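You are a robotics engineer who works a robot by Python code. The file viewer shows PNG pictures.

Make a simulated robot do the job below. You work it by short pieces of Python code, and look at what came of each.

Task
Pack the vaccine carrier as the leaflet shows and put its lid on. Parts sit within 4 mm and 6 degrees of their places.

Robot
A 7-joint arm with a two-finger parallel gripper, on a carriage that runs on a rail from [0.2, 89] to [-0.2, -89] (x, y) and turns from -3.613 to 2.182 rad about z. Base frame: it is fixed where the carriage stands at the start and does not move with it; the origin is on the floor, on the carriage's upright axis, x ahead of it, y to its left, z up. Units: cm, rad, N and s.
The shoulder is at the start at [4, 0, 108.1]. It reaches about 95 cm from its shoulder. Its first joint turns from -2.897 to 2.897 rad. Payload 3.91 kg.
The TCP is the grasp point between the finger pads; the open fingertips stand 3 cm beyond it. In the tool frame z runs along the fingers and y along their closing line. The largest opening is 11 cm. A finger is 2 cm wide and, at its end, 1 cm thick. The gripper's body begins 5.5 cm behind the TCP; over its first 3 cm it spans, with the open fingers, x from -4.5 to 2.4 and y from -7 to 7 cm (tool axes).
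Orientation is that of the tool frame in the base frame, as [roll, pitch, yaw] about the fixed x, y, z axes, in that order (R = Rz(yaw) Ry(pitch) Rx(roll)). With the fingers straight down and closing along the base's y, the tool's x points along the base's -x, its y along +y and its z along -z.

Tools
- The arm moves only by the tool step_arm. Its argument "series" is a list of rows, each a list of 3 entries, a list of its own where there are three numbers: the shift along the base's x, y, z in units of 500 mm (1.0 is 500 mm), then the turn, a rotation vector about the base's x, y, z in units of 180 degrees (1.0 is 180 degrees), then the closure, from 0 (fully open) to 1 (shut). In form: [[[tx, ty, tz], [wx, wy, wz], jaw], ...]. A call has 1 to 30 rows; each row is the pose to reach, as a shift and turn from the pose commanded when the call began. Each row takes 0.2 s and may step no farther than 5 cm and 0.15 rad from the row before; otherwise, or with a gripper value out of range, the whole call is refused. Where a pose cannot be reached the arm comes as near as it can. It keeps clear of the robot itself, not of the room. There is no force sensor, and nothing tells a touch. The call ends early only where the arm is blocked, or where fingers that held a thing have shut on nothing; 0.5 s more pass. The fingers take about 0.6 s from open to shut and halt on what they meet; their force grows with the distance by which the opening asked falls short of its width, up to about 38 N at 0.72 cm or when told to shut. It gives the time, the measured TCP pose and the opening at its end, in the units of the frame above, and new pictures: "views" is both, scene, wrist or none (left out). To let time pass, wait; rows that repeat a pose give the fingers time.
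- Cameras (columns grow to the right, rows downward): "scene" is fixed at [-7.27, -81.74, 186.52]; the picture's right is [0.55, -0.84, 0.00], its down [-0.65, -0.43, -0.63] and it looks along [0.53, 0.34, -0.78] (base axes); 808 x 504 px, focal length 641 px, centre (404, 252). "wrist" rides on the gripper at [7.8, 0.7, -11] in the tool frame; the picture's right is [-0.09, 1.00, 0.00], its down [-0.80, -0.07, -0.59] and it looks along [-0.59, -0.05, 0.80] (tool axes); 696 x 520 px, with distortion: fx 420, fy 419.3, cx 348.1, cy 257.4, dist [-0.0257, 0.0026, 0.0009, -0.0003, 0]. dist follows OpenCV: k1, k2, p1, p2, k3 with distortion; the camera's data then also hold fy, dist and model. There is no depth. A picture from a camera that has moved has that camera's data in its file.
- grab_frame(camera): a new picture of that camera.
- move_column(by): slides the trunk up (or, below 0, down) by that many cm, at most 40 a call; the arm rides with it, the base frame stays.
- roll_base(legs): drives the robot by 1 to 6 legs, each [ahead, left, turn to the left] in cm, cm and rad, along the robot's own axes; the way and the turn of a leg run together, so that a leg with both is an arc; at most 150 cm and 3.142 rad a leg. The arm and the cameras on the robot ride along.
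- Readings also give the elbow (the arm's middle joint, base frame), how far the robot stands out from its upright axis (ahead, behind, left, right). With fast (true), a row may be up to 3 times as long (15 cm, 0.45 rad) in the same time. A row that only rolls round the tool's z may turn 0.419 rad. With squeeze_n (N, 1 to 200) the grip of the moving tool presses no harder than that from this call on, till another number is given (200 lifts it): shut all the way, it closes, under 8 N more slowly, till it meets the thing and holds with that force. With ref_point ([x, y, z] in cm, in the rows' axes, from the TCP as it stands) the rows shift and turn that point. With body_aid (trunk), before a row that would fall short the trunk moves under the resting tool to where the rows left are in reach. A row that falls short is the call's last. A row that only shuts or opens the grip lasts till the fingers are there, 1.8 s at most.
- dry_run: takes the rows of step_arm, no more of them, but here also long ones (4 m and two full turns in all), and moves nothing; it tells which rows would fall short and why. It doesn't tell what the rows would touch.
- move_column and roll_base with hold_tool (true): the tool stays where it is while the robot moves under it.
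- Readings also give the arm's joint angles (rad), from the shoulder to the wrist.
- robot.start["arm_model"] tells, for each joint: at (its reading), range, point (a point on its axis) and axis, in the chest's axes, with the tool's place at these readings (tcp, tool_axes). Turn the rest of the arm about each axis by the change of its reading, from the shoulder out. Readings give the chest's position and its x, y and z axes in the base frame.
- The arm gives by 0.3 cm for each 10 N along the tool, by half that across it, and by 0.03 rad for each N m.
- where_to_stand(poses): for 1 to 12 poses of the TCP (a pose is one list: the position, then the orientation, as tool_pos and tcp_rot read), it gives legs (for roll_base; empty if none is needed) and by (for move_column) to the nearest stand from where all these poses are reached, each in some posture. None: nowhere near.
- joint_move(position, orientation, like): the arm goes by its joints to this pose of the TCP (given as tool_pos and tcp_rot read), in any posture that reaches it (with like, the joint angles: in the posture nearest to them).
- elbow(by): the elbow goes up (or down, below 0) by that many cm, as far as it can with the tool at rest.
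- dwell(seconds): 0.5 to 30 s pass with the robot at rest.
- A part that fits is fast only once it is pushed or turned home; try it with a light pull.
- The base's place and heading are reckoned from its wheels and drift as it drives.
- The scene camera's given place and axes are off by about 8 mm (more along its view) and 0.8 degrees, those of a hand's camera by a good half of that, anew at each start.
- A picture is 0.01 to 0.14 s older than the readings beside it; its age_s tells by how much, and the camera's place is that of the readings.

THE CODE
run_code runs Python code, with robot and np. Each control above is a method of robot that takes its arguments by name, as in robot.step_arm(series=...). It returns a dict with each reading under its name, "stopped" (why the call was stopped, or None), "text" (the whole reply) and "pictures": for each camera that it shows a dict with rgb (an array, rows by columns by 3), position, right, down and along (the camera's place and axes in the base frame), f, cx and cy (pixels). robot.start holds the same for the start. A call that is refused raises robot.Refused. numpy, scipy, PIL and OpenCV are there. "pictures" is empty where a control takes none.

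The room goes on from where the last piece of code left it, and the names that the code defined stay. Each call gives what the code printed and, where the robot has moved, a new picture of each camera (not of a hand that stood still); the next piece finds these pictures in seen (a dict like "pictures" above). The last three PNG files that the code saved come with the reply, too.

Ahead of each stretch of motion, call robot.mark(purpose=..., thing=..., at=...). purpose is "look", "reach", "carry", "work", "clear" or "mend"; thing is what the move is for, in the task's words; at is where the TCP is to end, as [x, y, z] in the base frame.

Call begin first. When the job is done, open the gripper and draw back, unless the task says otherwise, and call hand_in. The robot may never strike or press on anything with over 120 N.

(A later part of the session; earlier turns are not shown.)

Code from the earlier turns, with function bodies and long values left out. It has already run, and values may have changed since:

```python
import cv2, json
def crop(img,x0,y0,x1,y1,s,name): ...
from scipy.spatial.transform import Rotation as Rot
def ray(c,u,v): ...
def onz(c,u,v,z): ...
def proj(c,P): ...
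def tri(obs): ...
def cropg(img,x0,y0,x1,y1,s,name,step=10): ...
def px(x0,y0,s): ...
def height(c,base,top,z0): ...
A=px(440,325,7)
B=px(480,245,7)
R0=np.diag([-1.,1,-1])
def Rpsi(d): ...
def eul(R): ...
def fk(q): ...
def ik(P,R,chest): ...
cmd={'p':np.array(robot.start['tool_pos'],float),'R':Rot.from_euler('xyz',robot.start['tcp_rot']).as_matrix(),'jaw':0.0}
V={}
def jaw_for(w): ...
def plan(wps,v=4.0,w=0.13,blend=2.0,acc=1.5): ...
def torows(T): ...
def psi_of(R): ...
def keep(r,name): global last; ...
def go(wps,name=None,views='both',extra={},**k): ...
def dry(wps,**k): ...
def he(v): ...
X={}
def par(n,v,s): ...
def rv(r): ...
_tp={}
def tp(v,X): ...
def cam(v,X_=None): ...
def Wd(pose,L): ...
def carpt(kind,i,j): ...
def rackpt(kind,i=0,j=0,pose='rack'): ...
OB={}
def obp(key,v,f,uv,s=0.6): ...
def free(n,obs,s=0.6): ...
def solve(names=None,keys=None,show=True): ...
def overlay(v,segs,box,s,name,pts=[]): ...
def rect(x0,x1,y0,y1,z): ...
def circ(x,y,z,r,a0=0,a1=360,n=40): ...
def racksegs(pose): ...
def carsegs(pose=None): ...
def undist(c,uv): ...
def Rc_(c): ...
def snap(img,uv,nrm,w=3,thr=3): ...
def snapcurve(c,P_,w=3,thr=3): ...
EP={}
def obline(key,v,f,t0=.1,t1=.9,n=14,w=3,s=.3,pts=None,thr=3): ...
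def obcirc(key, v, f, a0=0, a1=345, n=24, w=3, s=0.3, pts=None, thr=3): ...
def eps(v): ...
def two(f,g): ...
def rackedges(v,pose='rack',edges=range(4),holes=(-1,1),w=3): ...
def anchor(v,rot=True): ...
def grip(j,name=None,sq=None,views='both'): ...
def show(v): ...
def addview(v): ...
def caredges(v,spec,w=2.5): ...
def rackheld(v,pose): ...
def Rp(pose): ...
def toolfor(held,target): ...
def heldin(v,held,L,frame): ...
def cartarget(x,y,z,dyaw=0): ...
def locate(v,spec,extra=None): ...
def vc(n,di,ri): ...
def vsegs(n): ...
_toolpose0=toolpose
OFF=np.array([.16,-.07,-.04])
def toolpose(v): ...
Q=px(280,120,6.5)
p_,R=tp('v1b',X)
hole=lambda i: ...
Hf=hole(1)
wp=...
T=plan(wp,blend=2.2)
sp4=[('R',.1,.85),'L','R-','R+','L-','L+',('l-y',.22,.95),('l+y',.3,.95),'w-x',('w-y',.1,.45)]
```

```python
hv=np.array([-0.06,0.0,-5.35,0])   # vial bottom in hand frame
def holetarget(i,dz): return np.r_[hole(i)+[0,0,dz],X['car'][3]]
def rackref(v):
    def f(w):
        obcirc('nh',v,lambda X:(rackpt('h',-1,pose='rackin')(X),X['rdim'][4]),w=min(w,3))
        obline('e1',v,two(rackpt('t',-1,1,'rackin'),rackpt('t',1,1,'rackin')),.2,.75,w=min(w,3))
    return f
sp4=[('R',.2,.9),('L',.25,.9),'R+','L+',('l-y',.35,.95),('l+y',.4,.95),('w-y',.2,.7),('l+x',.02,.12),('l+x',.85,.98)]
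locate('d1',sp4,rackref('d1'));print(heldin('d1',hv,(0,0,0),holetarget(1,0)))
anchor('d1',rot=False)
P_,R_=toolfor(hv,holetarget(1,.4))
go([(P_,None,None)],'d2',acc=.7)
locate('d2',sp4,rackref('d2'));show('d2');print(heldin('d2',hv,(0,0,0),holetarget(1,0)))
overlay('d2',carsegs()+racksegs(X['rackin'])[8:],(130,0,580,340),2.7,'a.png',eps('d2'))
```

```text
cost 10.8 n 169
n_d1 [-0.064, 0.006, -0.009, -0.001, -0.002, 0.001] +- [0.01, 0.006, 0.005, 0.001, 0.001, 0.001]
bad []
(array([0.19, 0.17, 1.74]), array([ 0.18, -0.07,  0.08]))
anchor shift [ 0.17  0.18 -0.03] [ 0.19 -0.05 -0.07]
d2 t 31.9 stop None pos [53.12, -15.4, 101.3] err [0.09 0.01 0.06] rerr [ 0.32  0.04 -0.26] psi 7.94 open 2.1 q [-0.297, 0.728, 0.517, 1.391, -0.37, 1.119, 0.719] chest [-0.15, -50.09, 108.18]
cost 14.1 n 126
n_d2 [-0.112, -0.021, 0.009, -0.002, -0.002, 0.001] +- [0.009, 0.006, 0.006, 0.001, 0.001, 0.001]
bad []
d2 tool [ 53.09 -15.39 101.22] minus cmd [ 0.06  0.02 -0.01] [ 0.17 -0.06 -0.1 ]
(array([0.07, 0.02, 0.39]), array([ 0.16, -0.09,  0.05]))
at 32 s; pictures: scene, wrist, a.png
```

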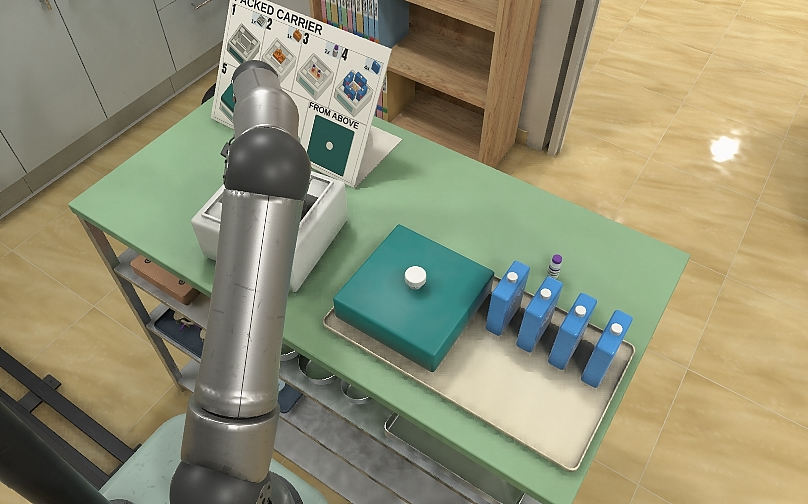

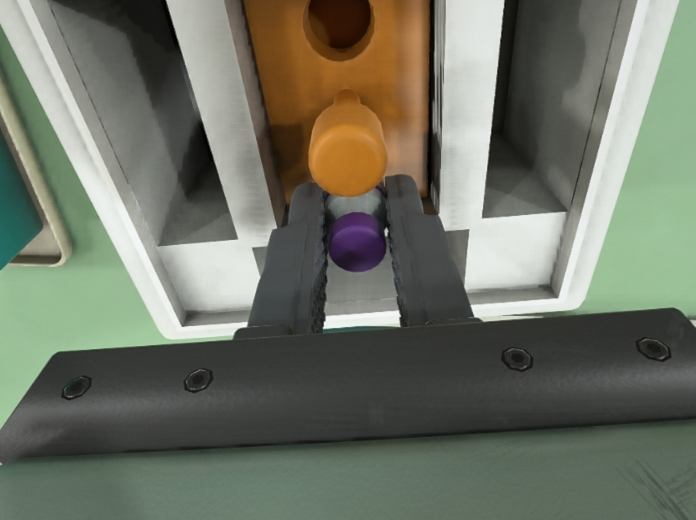

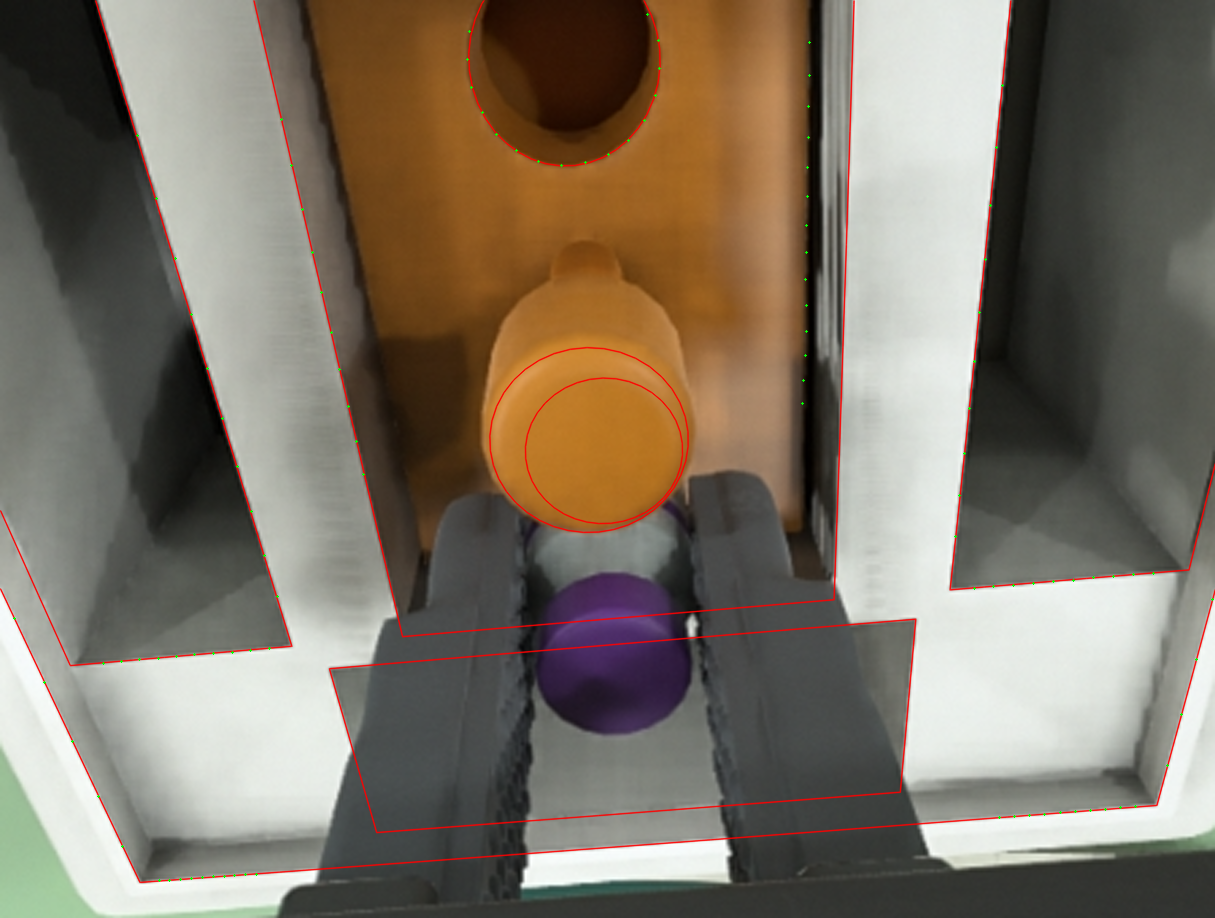

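```python
def rows(ds,name=None):
    r=robot.step_arm(series=[[list(map(float,np.array(d)/50)),[0,0,0],cmd['jaw']] for d in ds],**({'views':'both'} if name else {}))
    cmd['p']=cmd['p']+np.array(ds[-1]);keep(r,name)
    if r['stopped']: print(r['text']); raise RuntimeError('stopped')
def capfar(v):
    c=cam('T:'+v);pts=snapcurve(c,circ(X['hv'][0],X['hv'][1]-.03,X['hv'][2],X['vdim'][1],-50,50,9),w=8)
    return pts.mean(0),len(pts)
rows([(-.07,-.03,-.1),(-.07,-.03,-.35),(-.07,-.03,-.7),(-.07,-.03,-1.1)],'d3')
locate('d3',sp4,rackref('d3'));show('d3');e=heldin('d3',hv,(0,0,0),holetarget(1,0));print(e)
a,b=capfar('d2'),capfar('d3');print(a,b)
if np.linalg.norm(a[0]-b[0])<1.5 and e[0][2]<-.55:
    go([(cmd['p']+[0,0,-2.22-e[0][2]],None,None)],'d4',acc=.4)
    locate('d4',sp4[:-2],rackref('d4'));show('d4');print(heldin('d4',hv,(0,0,0),holetarget(1,0)),capfar('d4'))
```

```text
d3 t 33.0 stop None pos [52.88, -15.31, 100.19] err [-0.08  0.13  0.05] rerr [ 0.32  0.04 -0.26] psi 7.94 open 2.1 q [-0.3, 0.735, 0.511, 1.408, -0.374, 1.093, 0.726] chest [-0.14, -50.09, 108.18]
cost 140.1 n 128
n_d3 [-0.137, 0.027, 0.056, -0.0, -0.013, 0.001] +- [0.009, 0.005, 0.005, 0.001, 0.001, 0.001]
bad [(('d3', ('ce', 'l+x', 0.02)), 3.7), (('d3', ('ce', 'l+x', 0.85)), 3.1), (('d3', 'nh'), 3.5)]
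d3 tool [ 52.89 -15.4  100.16] minus cmd [-0.08  0.04  0.02] [ 0.24 -0.73 -0.07]
(array([-0.07,  0.04, -0.68]), array([ 0.14, -0.76,  0.08]))
(array([359.04, 268.17]), 9) (array([359.03, 268.14]), 9)
d4 t 34.3 stop None pos [52.78, -15.4, 98.76] err [-0.18  0.04  0.17] rerr [ 0.43  0.06 -0.26] psi 7.94 open 2.1 q [-0.302, 0.752, 0.503, 1.422, -0.38, 1.063, 0.73] chest [-0.15, -50.1, 108.18]
cost 23.8 n 107
n_d4 [0.039, 0.032, -0.039, -0.002, -0.002, 0.001] +- [0.007, 0.004, 0.005, 0.001, 0.001, 0.001]
bad [(('d4', 'nh'), 3.4)]
d4 tool [ 52.98 -15.45  98.66] minus cmd [ 0.02 -0.01  0.07] [ 0.2   0.02 -0.08]
(array([-0.06, -0.02, -2.17]), array([ 0.2 , -0.01,  0.08])) (array([359.22, 270.3 ]), 9)
at 34 s; pictures: scene, wrist
```

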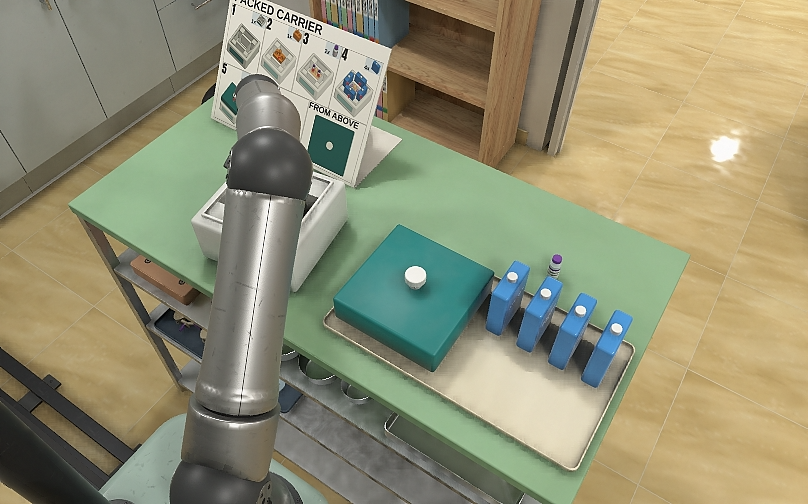

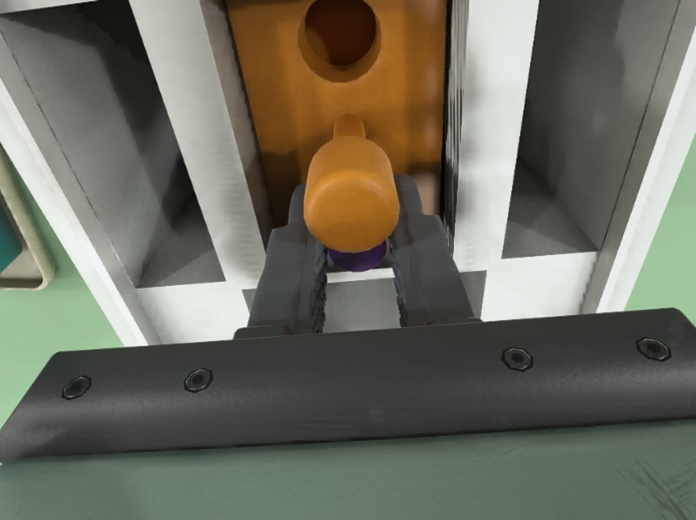

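```python
for k in [k for k in OB if k[0]=='d3']: OB.pop(k)
X.pop('n_d3')
cS=cam('S');v2=onz(cS,*B(541,92),91.2);print(v2,onz(cS,*A(543,808),91.2))
robot.mark(purpose='clear',thing='first vial',at=[52.96,-15.44,107])
grip(jaw_for(3.1),'d5')
c=cmd['p'].copy()
wp=[(c+[0,0,4],None,None),(c+[0,0,8.5],None,None),([68,-48,103],None,jaw_for(4.2)),([v2[0],v2[1],97],Rpsi(8),None)]
T=dry(wp,blend=2);print(T[:,[0,1,2,6]])
T2=dry(wp+[([v2[0],v2[1],91.3],None,None)],blend=2)
```

```text
[ 72.58 -66.22  91.2 ] [ 36.43 -76.05  91.2 ]
d5 t 34.8 stop None pos [52.76, -15.38, 98.76] err [-0.2   0.06  0.17] rerr [ 0.32  0.04 -0.26] psi 7.94 open 3.1 q [-0.304, 0.752, 0.501, 1.422, -0.38, 1.063, 0.73] chest [-0.15, -50.09, 108.18]
19 every row is in reach
[[ 52.96 -15.44  99.44   0.72]
 [ 52.96 -15.44 101.72   0.72]
 [ 53.08 -15.7  105.39   0.72]
 [ 54.43 -18.61 106.66   0.71]
 [ 56.01 -22.03 106.26   0.7 ]
 [ 57.58 -25.45 105.83   0.69]
 [ 59.16 -28.86 105.41   0.68]
 [ 60.74 -32.28 104.98   0.67]
 [ 62.32 -35.69 104.55   0.66]
 [ 63.89 -39.11 104.12   0.65]
 [ 65.47 -42.52 103.69   0.63]
 [ 67.03 -45.95 103.23   0.62]
 [ 68.31 -49.42 102.48   0.62]
 [ 69.24 -52.92 101.38   0.62]
 [ 70.12 -56.42 100.23   0.62]
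 [ 71.   -59.92  99.07   0.62]
 [ 71.86 -63.33  97.95   0.62]
 [ 72.38 -65.43  97.26   0.62]
 [ 72.58 -66.22  97.     0.62]]
20 every row is in reach
at 35 s; pictures: scene, wrist
```

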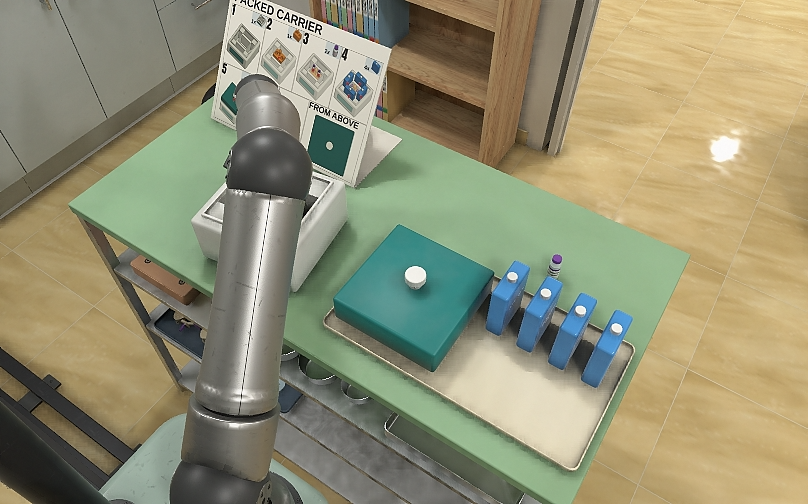

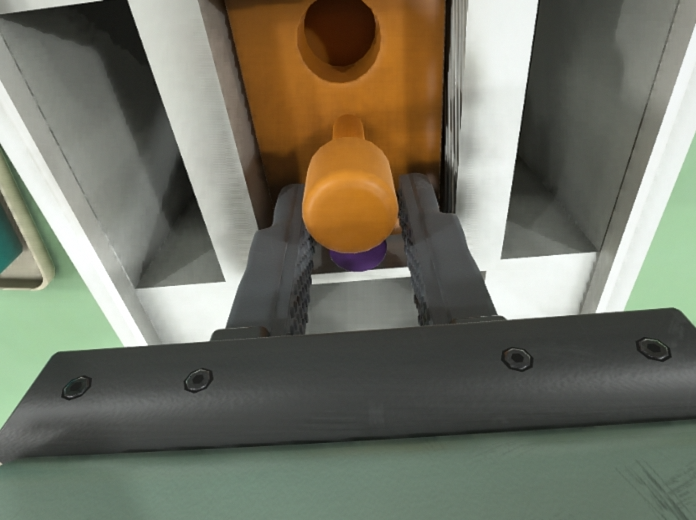

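```python
robot.mark(purpose='reach',thing='second vial',at=[float(v2[0]),float(v2[1]),91.3])
go(wp,'v2a',blend=2);show('v2a')
par('v2',v2,[.5,.5,.08])
overlay('v2a',vsegs('v2'),(280,60,430,220),7,'a.png')
cropg(V['v2a']['scene']['rgb'],185,145,355,297,6,'c.png',5)
```

```text
v2a t 39.1 stop None pos [72.51, -66.27, 96.97] err [-0.07 -0.05 -0.03] rerr [ 0.24 -0.2  -0.17] psi 7.83 open 4.27 q [0.384, 1.073, 0.415, 0.806, -0.368, 1.318, -0.222] chest [-0.15, -50.09, 108.14]
v2a tool [ 72.56 -66.26  96.98] minus cmd [-0.02 -0.05 -0.02] [ 0.3  -0.18 -0.11]
at 39 s; pictures: scene, wrist, a.png, c.png
```

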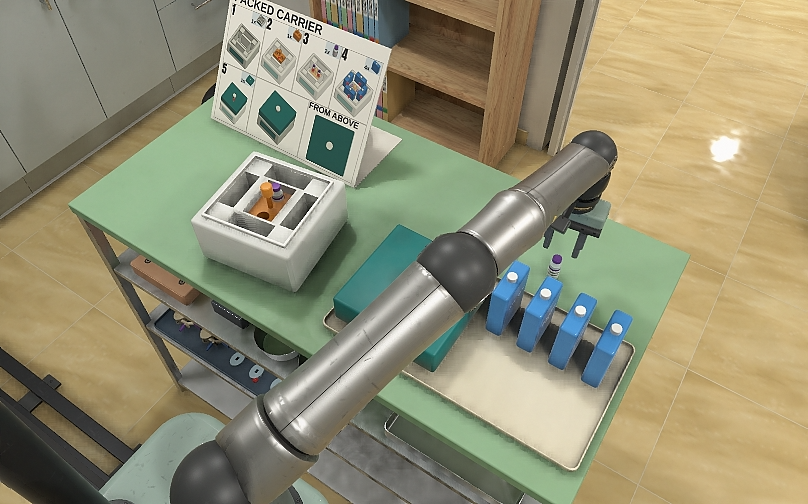

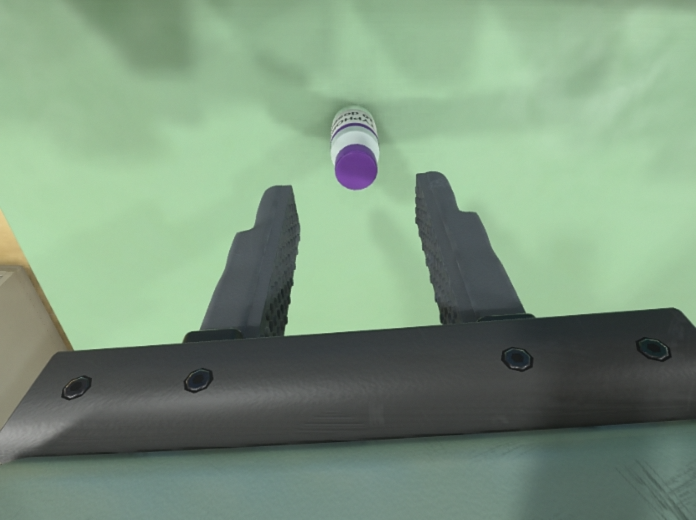

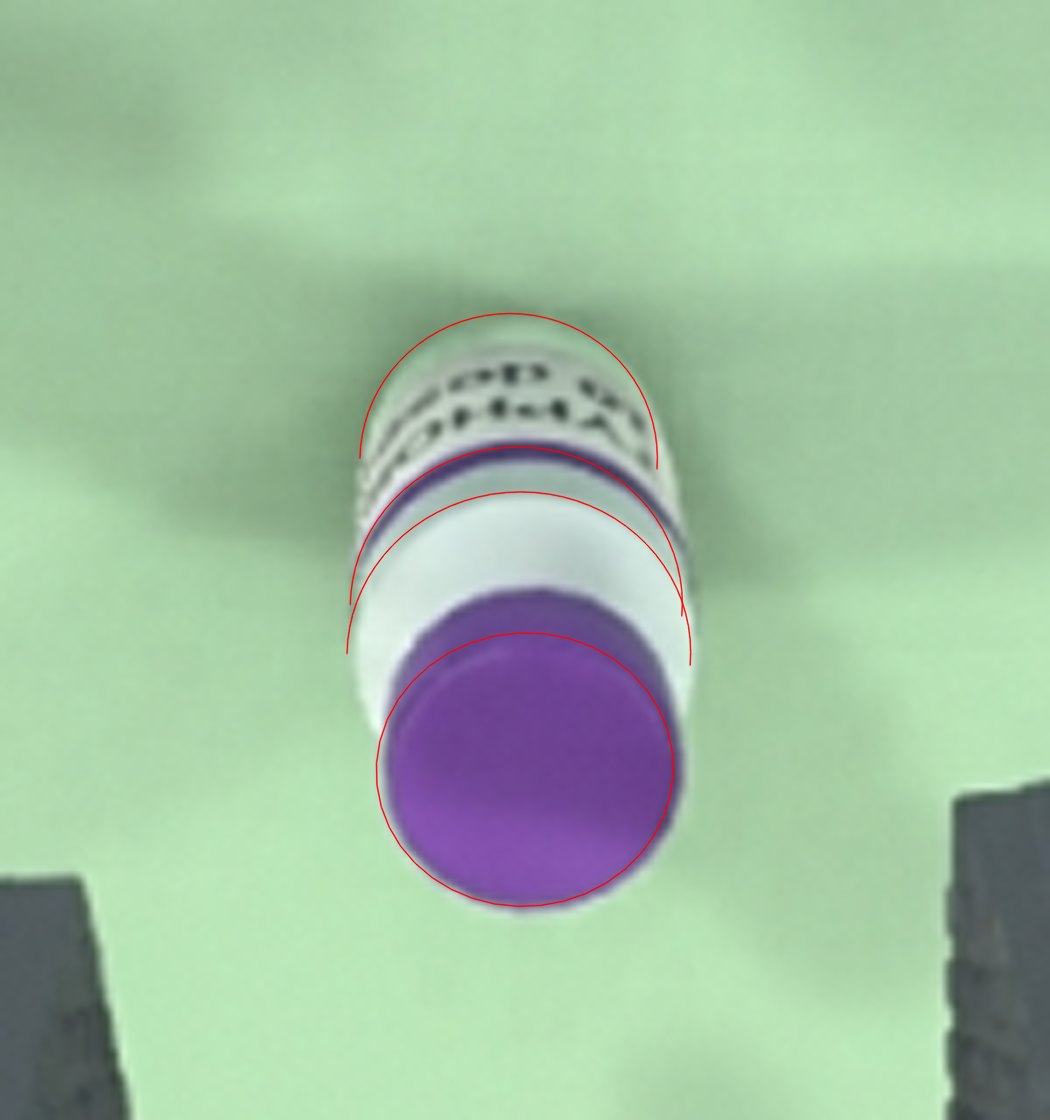

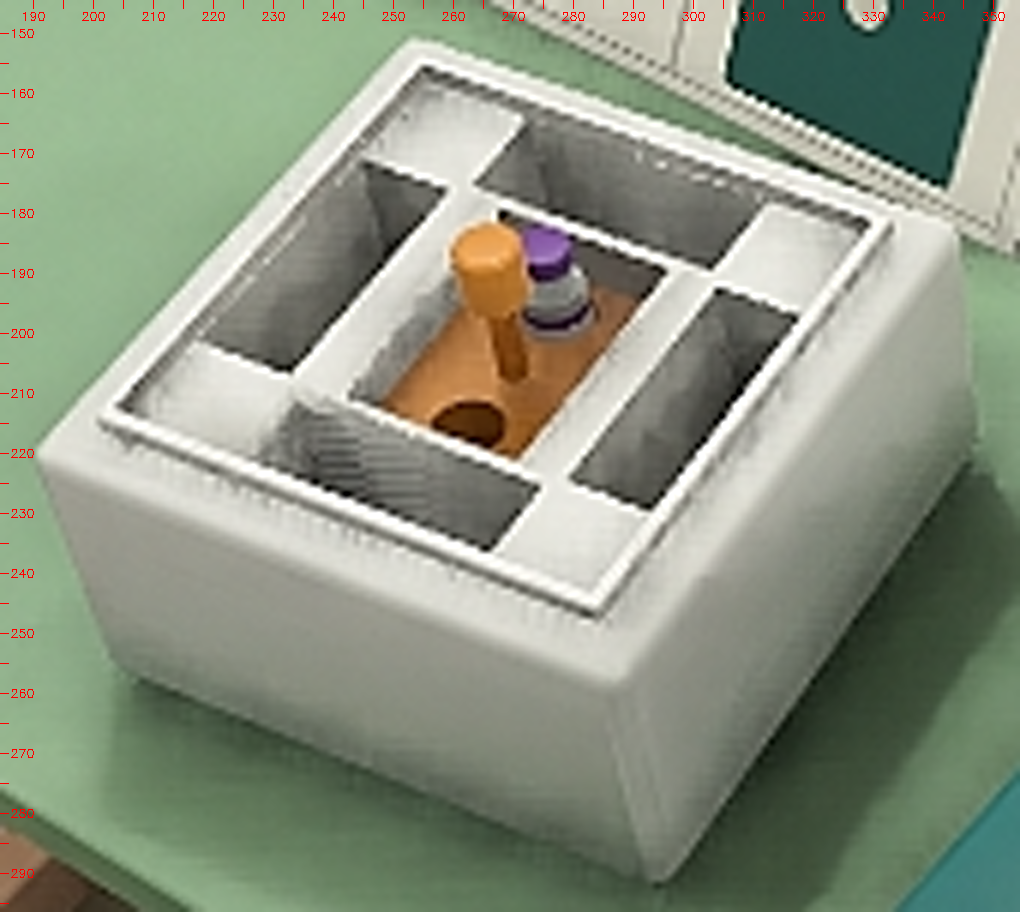

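```python
anchor('v2a',rot=False)
go([([v2[0]+.05,v2[1]+.07,91.28],None,jaw_for(3.6))],'v2b');show('v2b')
print(capfar('v1b'),capfar('v2b'))
grip(1,'v2c',sq=15);print(capfar('v1c'),capfar('v2c'))
overlay('T:v2c',vsegs('hv'),(280,120,440,290),6.5,'b.png')
```

```text
anchor shift [-0.02 -0.05 -0.02] [ 0.3  -0.18 -0.11]
v2b t 40.2 stop None pos [72.58, -66.12, 91.43] err [-0.05  0.03  0.15] rerr [ 0.22 -0.09 -0.17] psi 7.83 open 3.58 q [0.396, 1.141, 0.435, 0.843, -0.414, 1.225, -0.197] chest [-0.15, -50.09, 108.15]
v2b tool [ 72.64 -66.17  91.33] minus cmd [ 0.01 -0.02  0.05] [ 0.25 -0.06 -0.08]
(array([359.23, 268.47]), 9) (array([359.05, 267.25]), 9)
v2c t 41.4 stop None pos [72.6, -66.11, 91.4] err [-0.03  0.04  0.12] rerr [ 0.22 -0.09 -0.17] psi 7.83 open 2.11 q [0.394, 1.141, 0.435, 0.843, -0.414, 1.225, -0.197] chest [-0.15, -50.09, 108.14]
(array([359.04, 268.16]), 9) (array([359.02, 267.33]), 9)
at 41 s; pictures: scene, wrist, b.png
```

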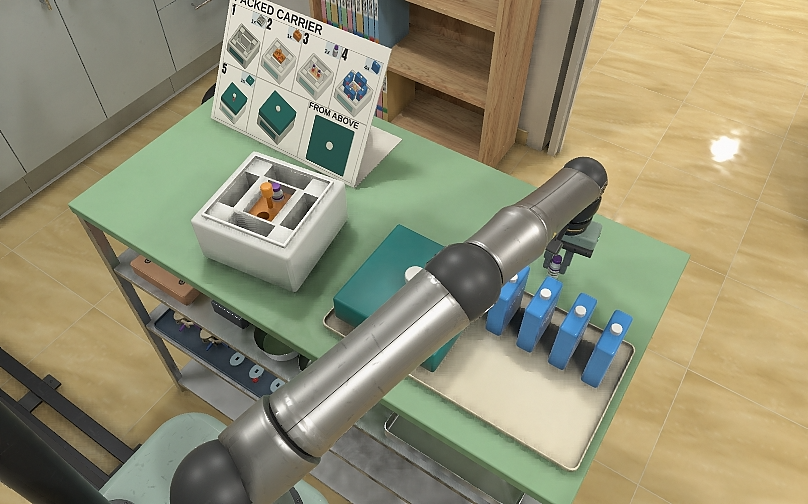

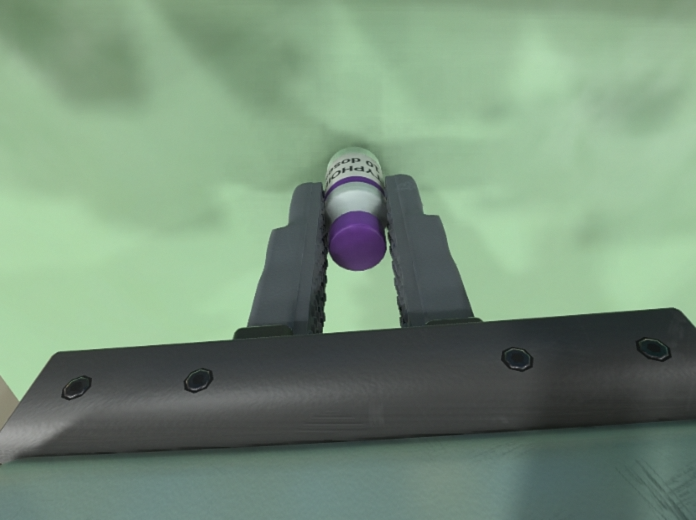

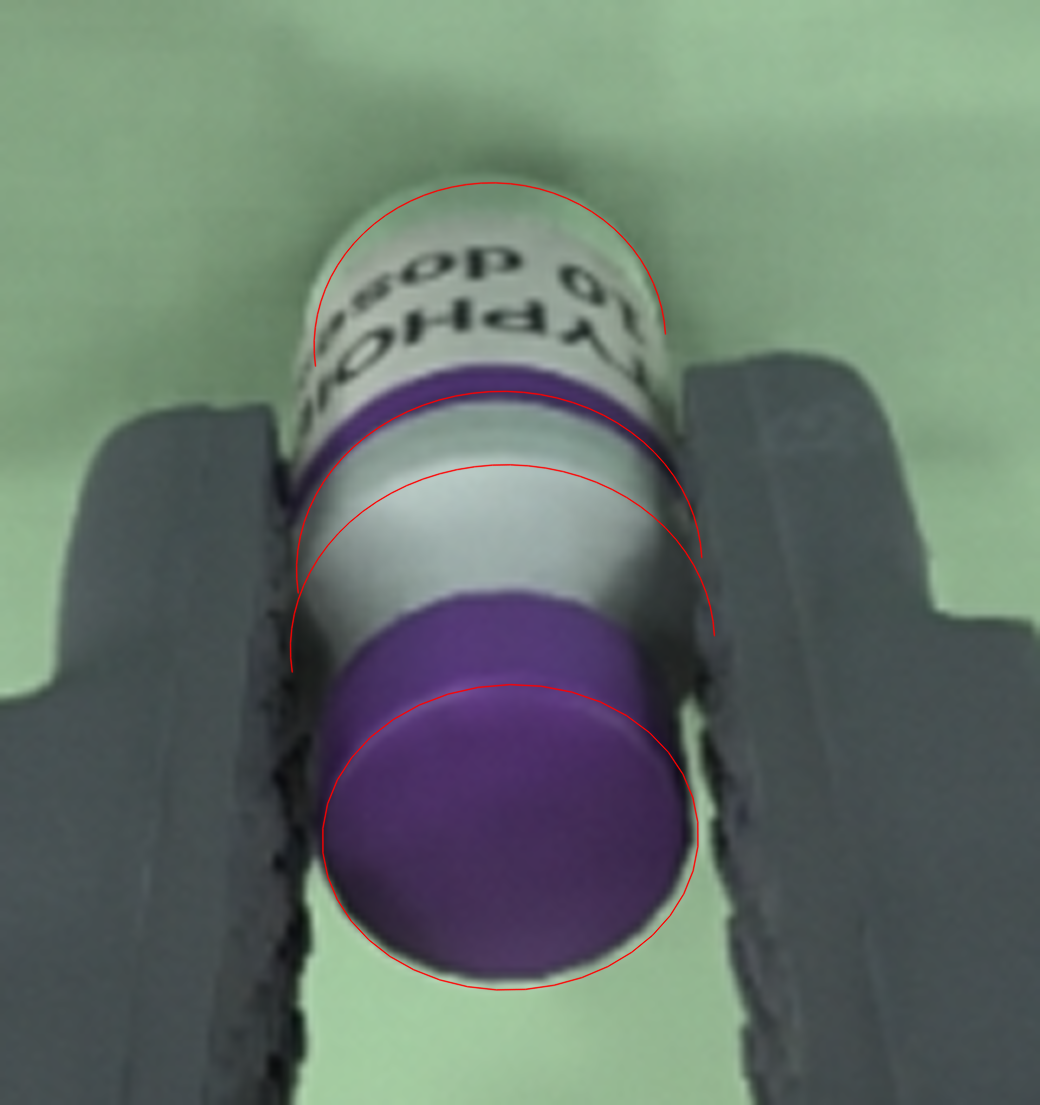

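```python
Hn=hole(-1);print(Hn)
hv=np.array([-0.08,0.0,-5.38,0])
robot.mark(purpose='carry',thing='second vial',at=[float(Hn[0]),float(Hn[1]),98.6])
c=cmd['p'].copy()
wp=[(c+[0,0,7],None,None),([50.5,-27,108.5],None,None),([Hn[0]-.35,Hn[1]-.1,109],Rpsi(8.2),None),([Hn[0]-.02,Hn[1]-.12,102.2],None,None)]
T=dry(wp,blend=2.2);print(np.c_[T[:,:3],np.linalg.norm(T[:,:2]-X['rackin'][:2],axis=1)])
go(wp,'e1',blend=2.2)
sp5=[('R',.1,.85),'L','R-','R+','L-','L+',('l-y',.1,.75),('l+y',.1,.75),'w-x',('w-y',.1,.3),'N','N-','N+','l-x']
locate('e1',sp5);show('e1');print(heldin('e1',hv,(0,0,0),holetarget(-1,0)))
overlay('e1',carsegs()+racksegs(X['rackin'])[:4]+racksegs(X['rackin'])[8:],(230,80,480,320),4.5,'a.png',eps('e1'))
```

```text
[ 47.62 -16.19  95.49]
20 every row is in reach
[[ 72.63 -66.14  92.16  55.07]
 [ 72.61 -66.11  94.49  55.04]
 [ 72.03 -65.08  97.98  53.85]
 [ 70.25 -61.94  99.37  50.27]
 [ 68.39 -58.64 100.24  46.5 ]
 [ 66.52 -55.33 101.1   42.73]
 [ 64.65 -52.03 101.97  38.96]
 [ 62.78 -48.72 102.83  35.2 ]
 [ 60.91 -45.41 103.69  31.45]
 [ 59.04 -42.11 104.56  27.72]
 [ 57.17 -38.8  105.42  24.  ]
 [ 55.3  -35.49 106.28  20.32]
 [ 53.43 -32.19 107.15  16.68]
 [ 51.6  -28.86 107.98  13.12]
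 [ 50.06 -25.33 108.53   9.53]
 [ 48.88 -21.62 108.75   5.99]
 [ 47.78 -17.91 108.55   3.28]
 [ 47.46 -16.35 105.41   2.89]
 [ 47.56 -16.31 103.08   2.78]
 [ 47.6  -16.31 102.2    2.74]]
e1 t 45.9 stop None pos [47.52, -16.21, 102.23] err [-0.08  0.1   0.03] rerr [ 0.22 -0.08 -0.37] psi 7.83 open 2.11 q [-0.264, 0.599, 0.567, 1.599, -0.354, 1.044, 0.791] chest [-0.14, -50.09, 108.17]
cost 20.6 n 141
n_e1 [-0.047, -0.031, 0.002, -0.001, -0.002, -0.001] +- [0.005, 0.007, 0.006, 0.001, 0.001, 0.001]
bad [(('e1', ('ce', 'N', 0.1)), 3.8), (('e1', ('ce', 'N+', 0.1)), 2.7)]
e1 tool [ 47.57 -16.27 102.23] minus cmd [-0.03  0.04  0.03] [ 0.22 -0.17 -0.38]
(array([-0.13, -0.05,  1.36]), array([ 0.2 , -0.2 , -0.22]))
at 46 s; pictures: scene, wrist, a.png
```

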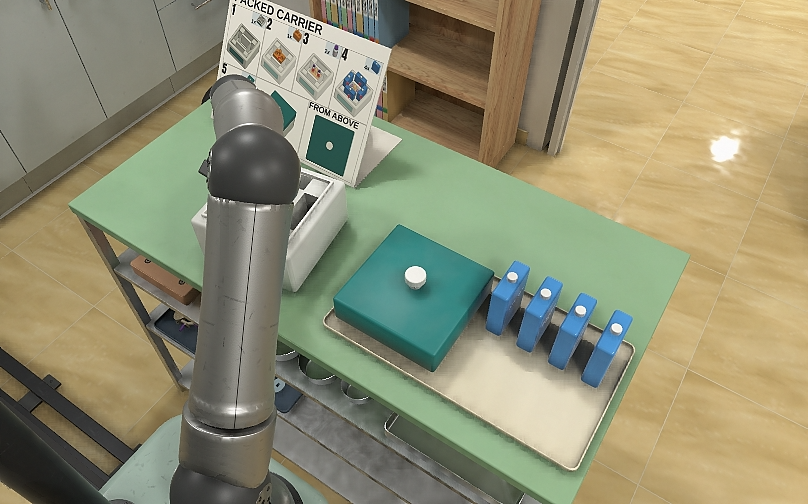

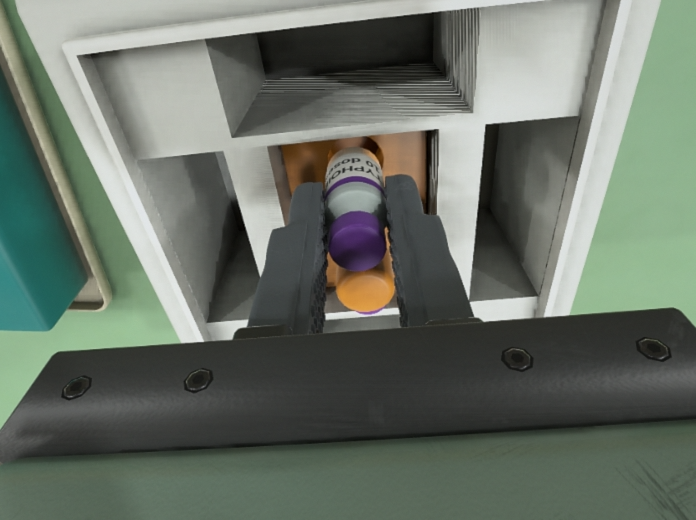

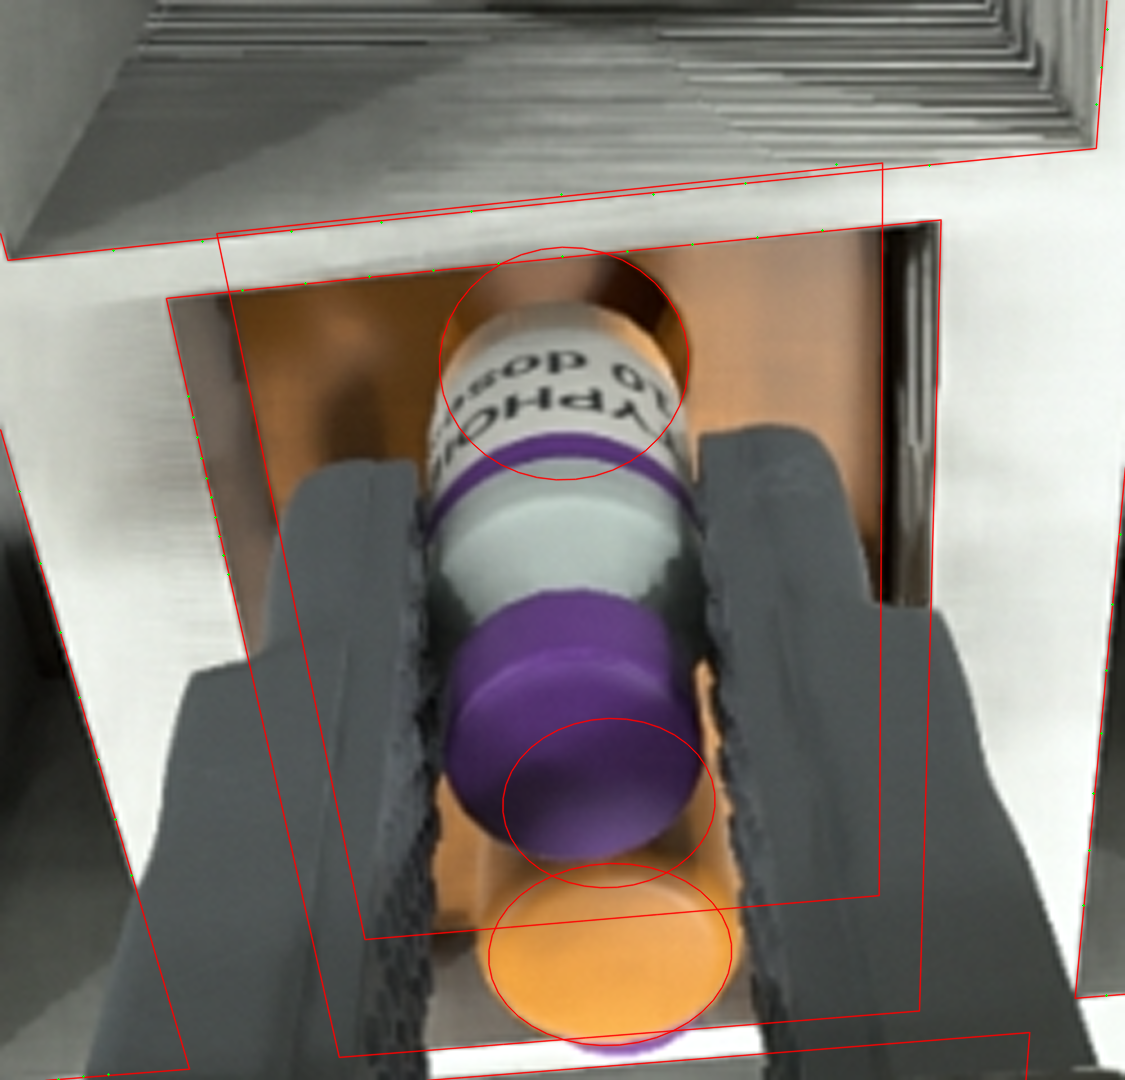

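```python
Rc=Rp(X['car'])
d=-Rc@np.array([-.13,-.05,0])
rows([d+[0,0,-.3],d+[0,0,-.75],d+[0,0,-1.0]],'e2')
locate('e2',sp5);e=heldin('e2',hv,(0,0,0),holetarget(-1,0));print(e)
overlay('e2',racksegs(X['rackin'])[8:],(280,120,440,290),6.5,'b.png')
if np.linalg.norm(e[0][:2])<.09:
    d=-Rc@np.r_[e[0][:2],0]*.8
    rows([d+[0,0,-z] for z in(.1,.35,.7,1.1)],'e3')
    locate('e3',sp5);e=heldin('e3',hv,(0,0,0),holetarget(-1,0));print(e)
    a,b=capfar('e2'),capfar('e3');print(a,b)
    if np.linalg.norm(a[0]-b[0])<1.5 and e[0][2]<-.55:
        go([(cmd['p']+[0,0,-2.24-e[0][2]],None,None)],'e4',acc=.4)
        locate('e4',sp5);print(heldin('e4',hv,(0,0,0),holetarget(-1,0)),capfar('e4'))
```

```text
e2 t 46.8 stop None pos [47.52, -16.19, 101.27] err [-0.2   0.05  0.07] rerr [ 0.22 -0.08 -0.37] psi 7.83 open 2.11 q [-0.269, 0.613, 0.56, 1.606, -0.361, 1.025, 0.794] chest [-0.15, -50.09, 108.17]
cost 27.8 n 136
n_e2 [0.036, 0.041, 0.044, -0.001, -0.002, -0.002] +- [0.004, 0.006, 0.006, 0.001, 0.001, 0.001]
bad [(('e2', ('ce', 'l+y', 0.1)), 3.3), (('e2', ('ce', 'N+', 0.1)), 3.9)]
(array([-0.05, -0.02,  0.37]), array([ 0.14, -0.17, -0.25]))
e3 t 47.9 stop None pos [47.6, -16.06, 100.21] err [-0.16  0.16  0.11] rerr [ 0.22 -0.08 -0.37] psi 7.83 open 2.11 q [-0.258, 0.635, 0.579, 1.611, -0.389, 1.009, 0.817] chest [-0.15, -50.09, 108.21]
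no edge ('ce', 'R+', 0.1)
no edge ('ce', 'L+', 0.1)
no edge ('ce', 'R+', 0.1)
no edge ('ce', 'L+', 0.1)
cost 30.7 n 123
n_e3 [-0.012, 0.035, 0.035, -0.002, 0.0, -0.001] +- [0.004, 0.006, 0.005, 0.001, 0.001, 0.0]
bad [(('e3', ('ce', 'R', 0.1)), 4.1), (('e3', ('ce', 'l-y', 0.1)), 4.1), (('e3', ('ce', 'N+', 0.1)), 3.1)]
(array([ 0.01,  0.08, -0.69]), array([ 0.16, -0.09, -0.21]))
(array([359.08, 267.61]), 9) (array([359.01, 267.64]), 9)
e4 t 48.9 stop None pos [47.59, -16.08, 98.66] err [-0.17  0.14  0.11] rerr [ 0.27 -0.02 -0.32] psi 7.88 open 2.11 q [-0.267, 0.654, 0.567, 1.625, -0.401, 0.977, 0.824] chest [-0.15, -50.09, 108.21]
no edge ('ce', 'R+', 0.1)
cost 65.2 n 118
n_e4 [-0.058, 0.054, 0.037, 0.001, -0.007, -0.001] +- [0.003, 0.004, 0.004, 0.001, 0.001, 0.0]
bad [(('e4', ('ce', 'L+', 0.1)), 9.2), (('e4', ('ce', 'N', 0.1)), 3.2), (('e4', ('ce', 'N+', 0.1)), 3.7)]
(array([ 0.03,  0.08, -2.19]), array([ 0.25, -0.5 , -0.2 ])) (array([359.03, 267.53]), 9)
at 49 s; pictures: scene, wrist, b.png
```

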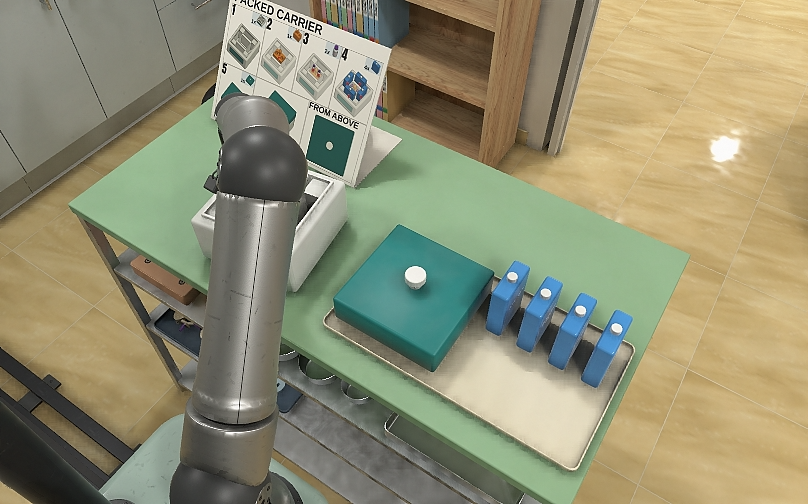

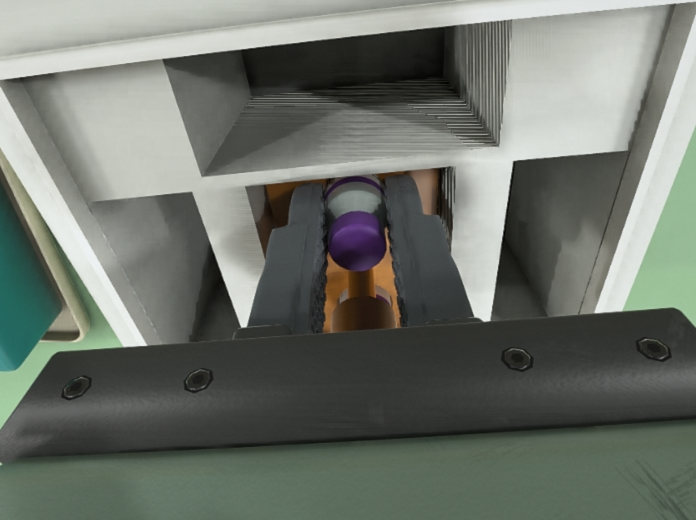

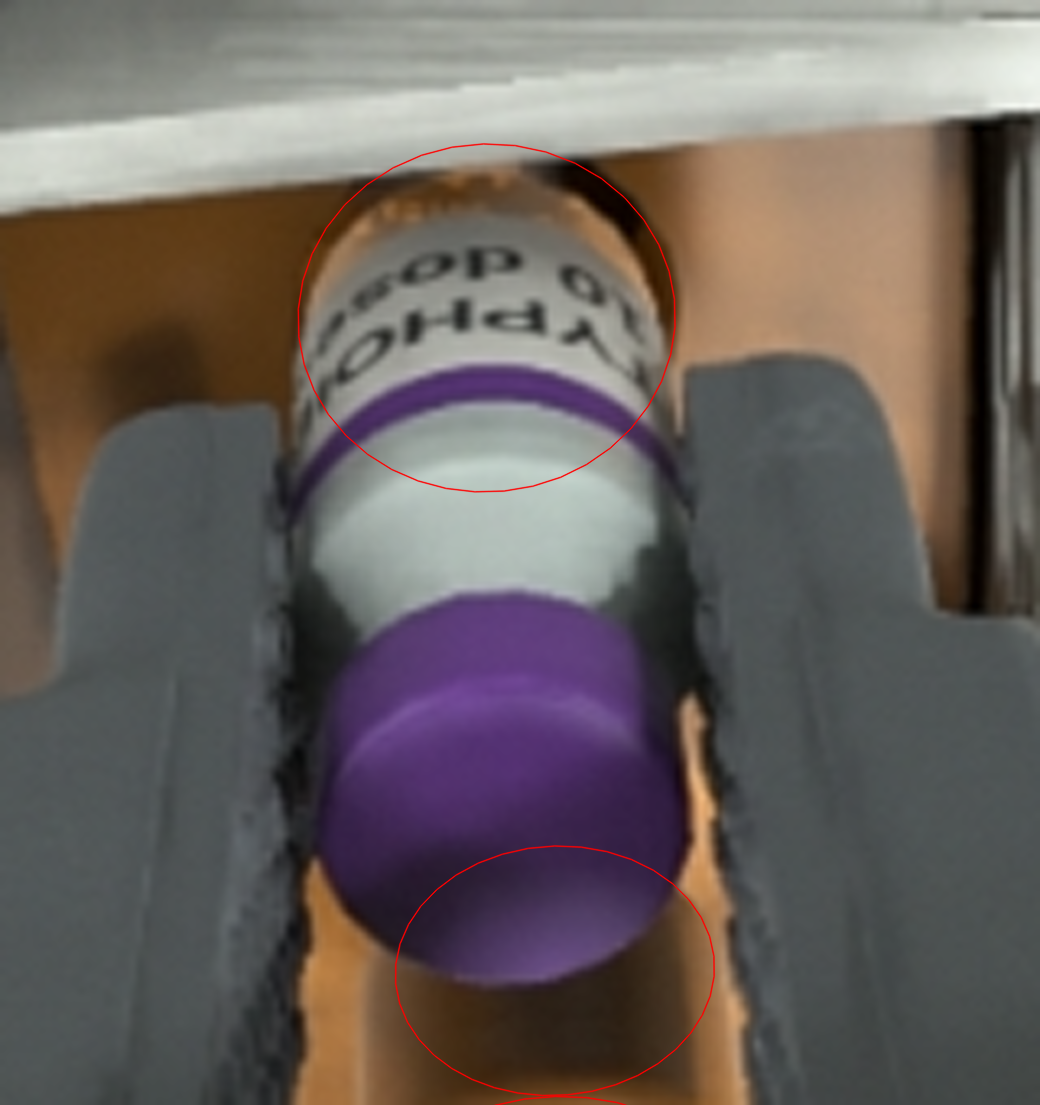

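```python
for k in [k for k in OB if k[0] in('e3','e4') and k[1][1] in('L+','R+')]: OB.pop(k)
solve(['n_e4'],[k for k in OB if k[0]=='e4'],show=False)
cropg(V['e4']['wrist']['rgb'],150,10,530,190,3,'c.png')
par('pdim',[4.35,1.5,11.6,.4,.85,.8],[.5,.5,1,.15,.3,.3]) # a,b,h,rho,cap h,cap r
cS=cam('S')
for i,q in enumerate([(227,218),(461,337),(703,457),(955,583)]):
    P_=onz(cS,*B(*q),98.7);par('pk%d'%i,[P_[0],P_[1],97.85,0],[1,1,1,.1])
    obp('pkcap%d'%i,'S',lambda X,i=i:Wd(X['pk%d'%i],(0,0,X['pdim'][4])),B(*q),.6)
def boxedges(pose,dim):
    a,b,h,rho=dim[:4];ctr=np.array([0,0,-h/2]);hs=np.array([a,b,h/2])-rho;R=Rp(pose);out={}
    for ax in range(3):
        u,w=[k for k in range(3) if k!=ax]
        for su in(-1,1):
            for sw in(-1,1):
                e=np.eye(3);m=ctr+su*hs[u]*e[u]+sw*hs[w]*e[w]
                out[(ax,su,sw)]=(R@(m-hs[ax]*e[ax])+pose[:3],R@(m+hs[ax]*e[ax])+pose[:3],R@e[u]*su,R@e[w]*sw)
    return out
def oneedge(pose,dim,k):
    a,b,h,rho=dim[:4];hs=np.array([a,b,h/2])-rho;ax,su,sw=k;u,w=[j for j in range(3) if j!=ax]
    m=np.zeros((2,3));m[:,u]=su*hs[u];m[:,w]=sw*hs[w];m[:,ax]=[-hs[ax],hs[ax]];m[:,2]-=h/2
    return Wd(pose,m)
def silh(c,pose,dim):
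    rho=dim[3];out={}
    for k,(A_,B_,n1,n2) in boxedges(pose,dim).items():
        d=c['position']-A_;x,y=d@n1,d@n2;r=np.hypot(x,y);th=np.arctan2(y,x)
        for sg in(-1,1):
            t=(th+sg*np.arccos(rho/r)+np.pi)%(2*np.pi)-np.pi
            if 0<=t<=np.pi/2:
                n=np.cos(t)*n1+np.sin(t)*n2;out[k]=(A_+rho*n,B_+rho*n,n)
    return out
def isblue(p): p=p.astype(float);return (p[2]>p[0]*1.45)&(p[2]>p[1]*1.1)&(p[2]>55)
def obbox(v,pn,dn='pdim',inside=isblue,w=3,s=.35,mask=None,n=12,same=False):
    addview(v);c=cam(v);img=c['rgb']
    for k in [k for k in OB if k[0]==v and isinstance(k[1],tuple) and k[1][:2]==('bx',pn)]: OB.pop(k)
    for k,(A_,B_,nn) in silh(c,X[pn],X[dn]).items():
        P_=A_+np.linspace(.04,.96,n)[:,None]*(B_-A_)
        P_=P_[((P_-c['position'])@c['along'])>.6*np.linalg.norm(P_-c['position'],axis=1)]
        if len(P_)<3: continue
        pts=snapcurve(c,P_,w,5)
        uv=proj(c,P_);tg=uv[-1]-uv[0];o=np.array([-tg[1],tg[0]])/np.linalg.norm(tg)
        if o@(proj(c,P_[len(P_)//2]+.1*nn)[0]-uv[len(P_)//2])<0:o=-o
        ok=[]
        for q in pts:
            a=np.round(q-2.5*o).astype(int);b=np.round(q+2.5*o).astype(int)
            if inside(img[a[1],a[0]]) and (same or not inside(img[b[1],b[0]])) and (mask is None or not mask[b[1],b[0]]): ok.append(q)
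        if len(ok)<2:continue
        pts=np.array(ok);m=undist(c,pts);key=(v,('bx',pn,k));EP[key]=pts;ss=s*np.sqrt(max(len(pts)/3,1))
        def r(X,c,m=m,k=k,nn=nn,ss=ss):
            A_,B_=oneedge(X[pn],X[dn],k);e=(B_-A_)/np.linalg.norm(B_-A_);d=m@Rc_(c).T
            N=np.cross(d,e);nl=np.linalg.norm(N,axis=1);t=(np.cross(A_-c['position'],e)@N.T)/nl**2
            N=N/nl[:,None];N*=np.sign(N@nn)[:,None]
            return (N@(c['position']-A_)-X[dn][3])/t*c['f']/ss
        OB[key]=(v,r)
def boxsegs(v,pn,dn='pdim'): return [np.array(e[:2]) for e in silh(cam(v),X[pn],X[dn]).values()]
def handmask(op):
    c=cam('T:r0');m=np.zeros((520,696),np.uint8)
    for sg in(-1,1):
        for(z0,z1,th) in((3.05,.6,1.15),(.9,-5.5,1.8)):
            P_=[R0@np.array([x,sg*(op/2+t),z]) for x in(-1.05,1.05) for t in(0,th) for z in(z0,z1)]
            cv2.fillConvexPoly(m,cv2.convexHull(np.round(proj(c,P_)).astype(np.int32)),1)
    cv2.fillConvexPoly(m,np.array([[0,345],[696,298],[696,520],[0,520]],np.int32),1)
    return cv2.dilate(m,np.ones((7,7),np.uint8))
PKN=['pk0','pk1','pk2','pk3']
OB[('S','pkz')]=('S',lambda X,c:np.array([X[n][2]-X['pdim'][2]-(X['rack'][2]-X['rdim'][2]) for n in PKN])/.03)
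for w in(7,3,2):
    for n in PKN: obbox('r0',n,w=w,mask=handmask(11));obbox('S',n,w=min(w,2.5))
    for n in PKN[:2]: obbox('r1',n,w=w*1.5,mask=handmask(5.6));obbox('r2',n,w=w*1.5,mask=handmask(3.6))
    ks=[k for k in OB if 'pk' in str(k[1])]
    solve(PKN+['pdim'],ks,show=w==2)
overlay('r0',sum([boxsegs('r0',n) for n in PKN],[]),(170,160,430,340),4.5,'a.png',eps('r0'))
overlay('r1',sum([boxsegs('r1',n) for n in PKN[:2]],[]),(0,10,250,275),4,'b.png',eps('r1'))
```

```text
cost 138.6 n 648
pk0 [58.542, -62.703, 97.888, -0.006] +- [0.014, 0.009, 0.026, 0.002]
pk1 [58.524, -68.934, 97.909, -0.008] +- [0.015, 0.007, 0.03, 0.002]
pk2 [58.574, -75.205, 97.768, 0.004] +- [0.025, 0.012, 0.037, 0.003]
pk3 [58.597, -81.425, 97.735, -0.013] +- [0.026, 0.014, 0.038, 0.004]
pdim [4.338, 1.582, 11.844, 0.48, 0.838, 0.8] +- [0.015, 0.008, 0.028, 0.039, 0.082, 0.3]
bad [(('S', 'pkz'), 7.9), (('r0', ('bx', 'pk1', (0, 1, -1))), 2.6), (('S', ('bx', 'pk1', (2, 1, -1))), 2.7), (('S', ('bx', 'pk2', (2, 1, -1))), 2.9), (('r2', ('bx', 'pk1', (2, -1, 1))), 3.3)]
at 49 s; pictures: c.png, a.png, b.png
```

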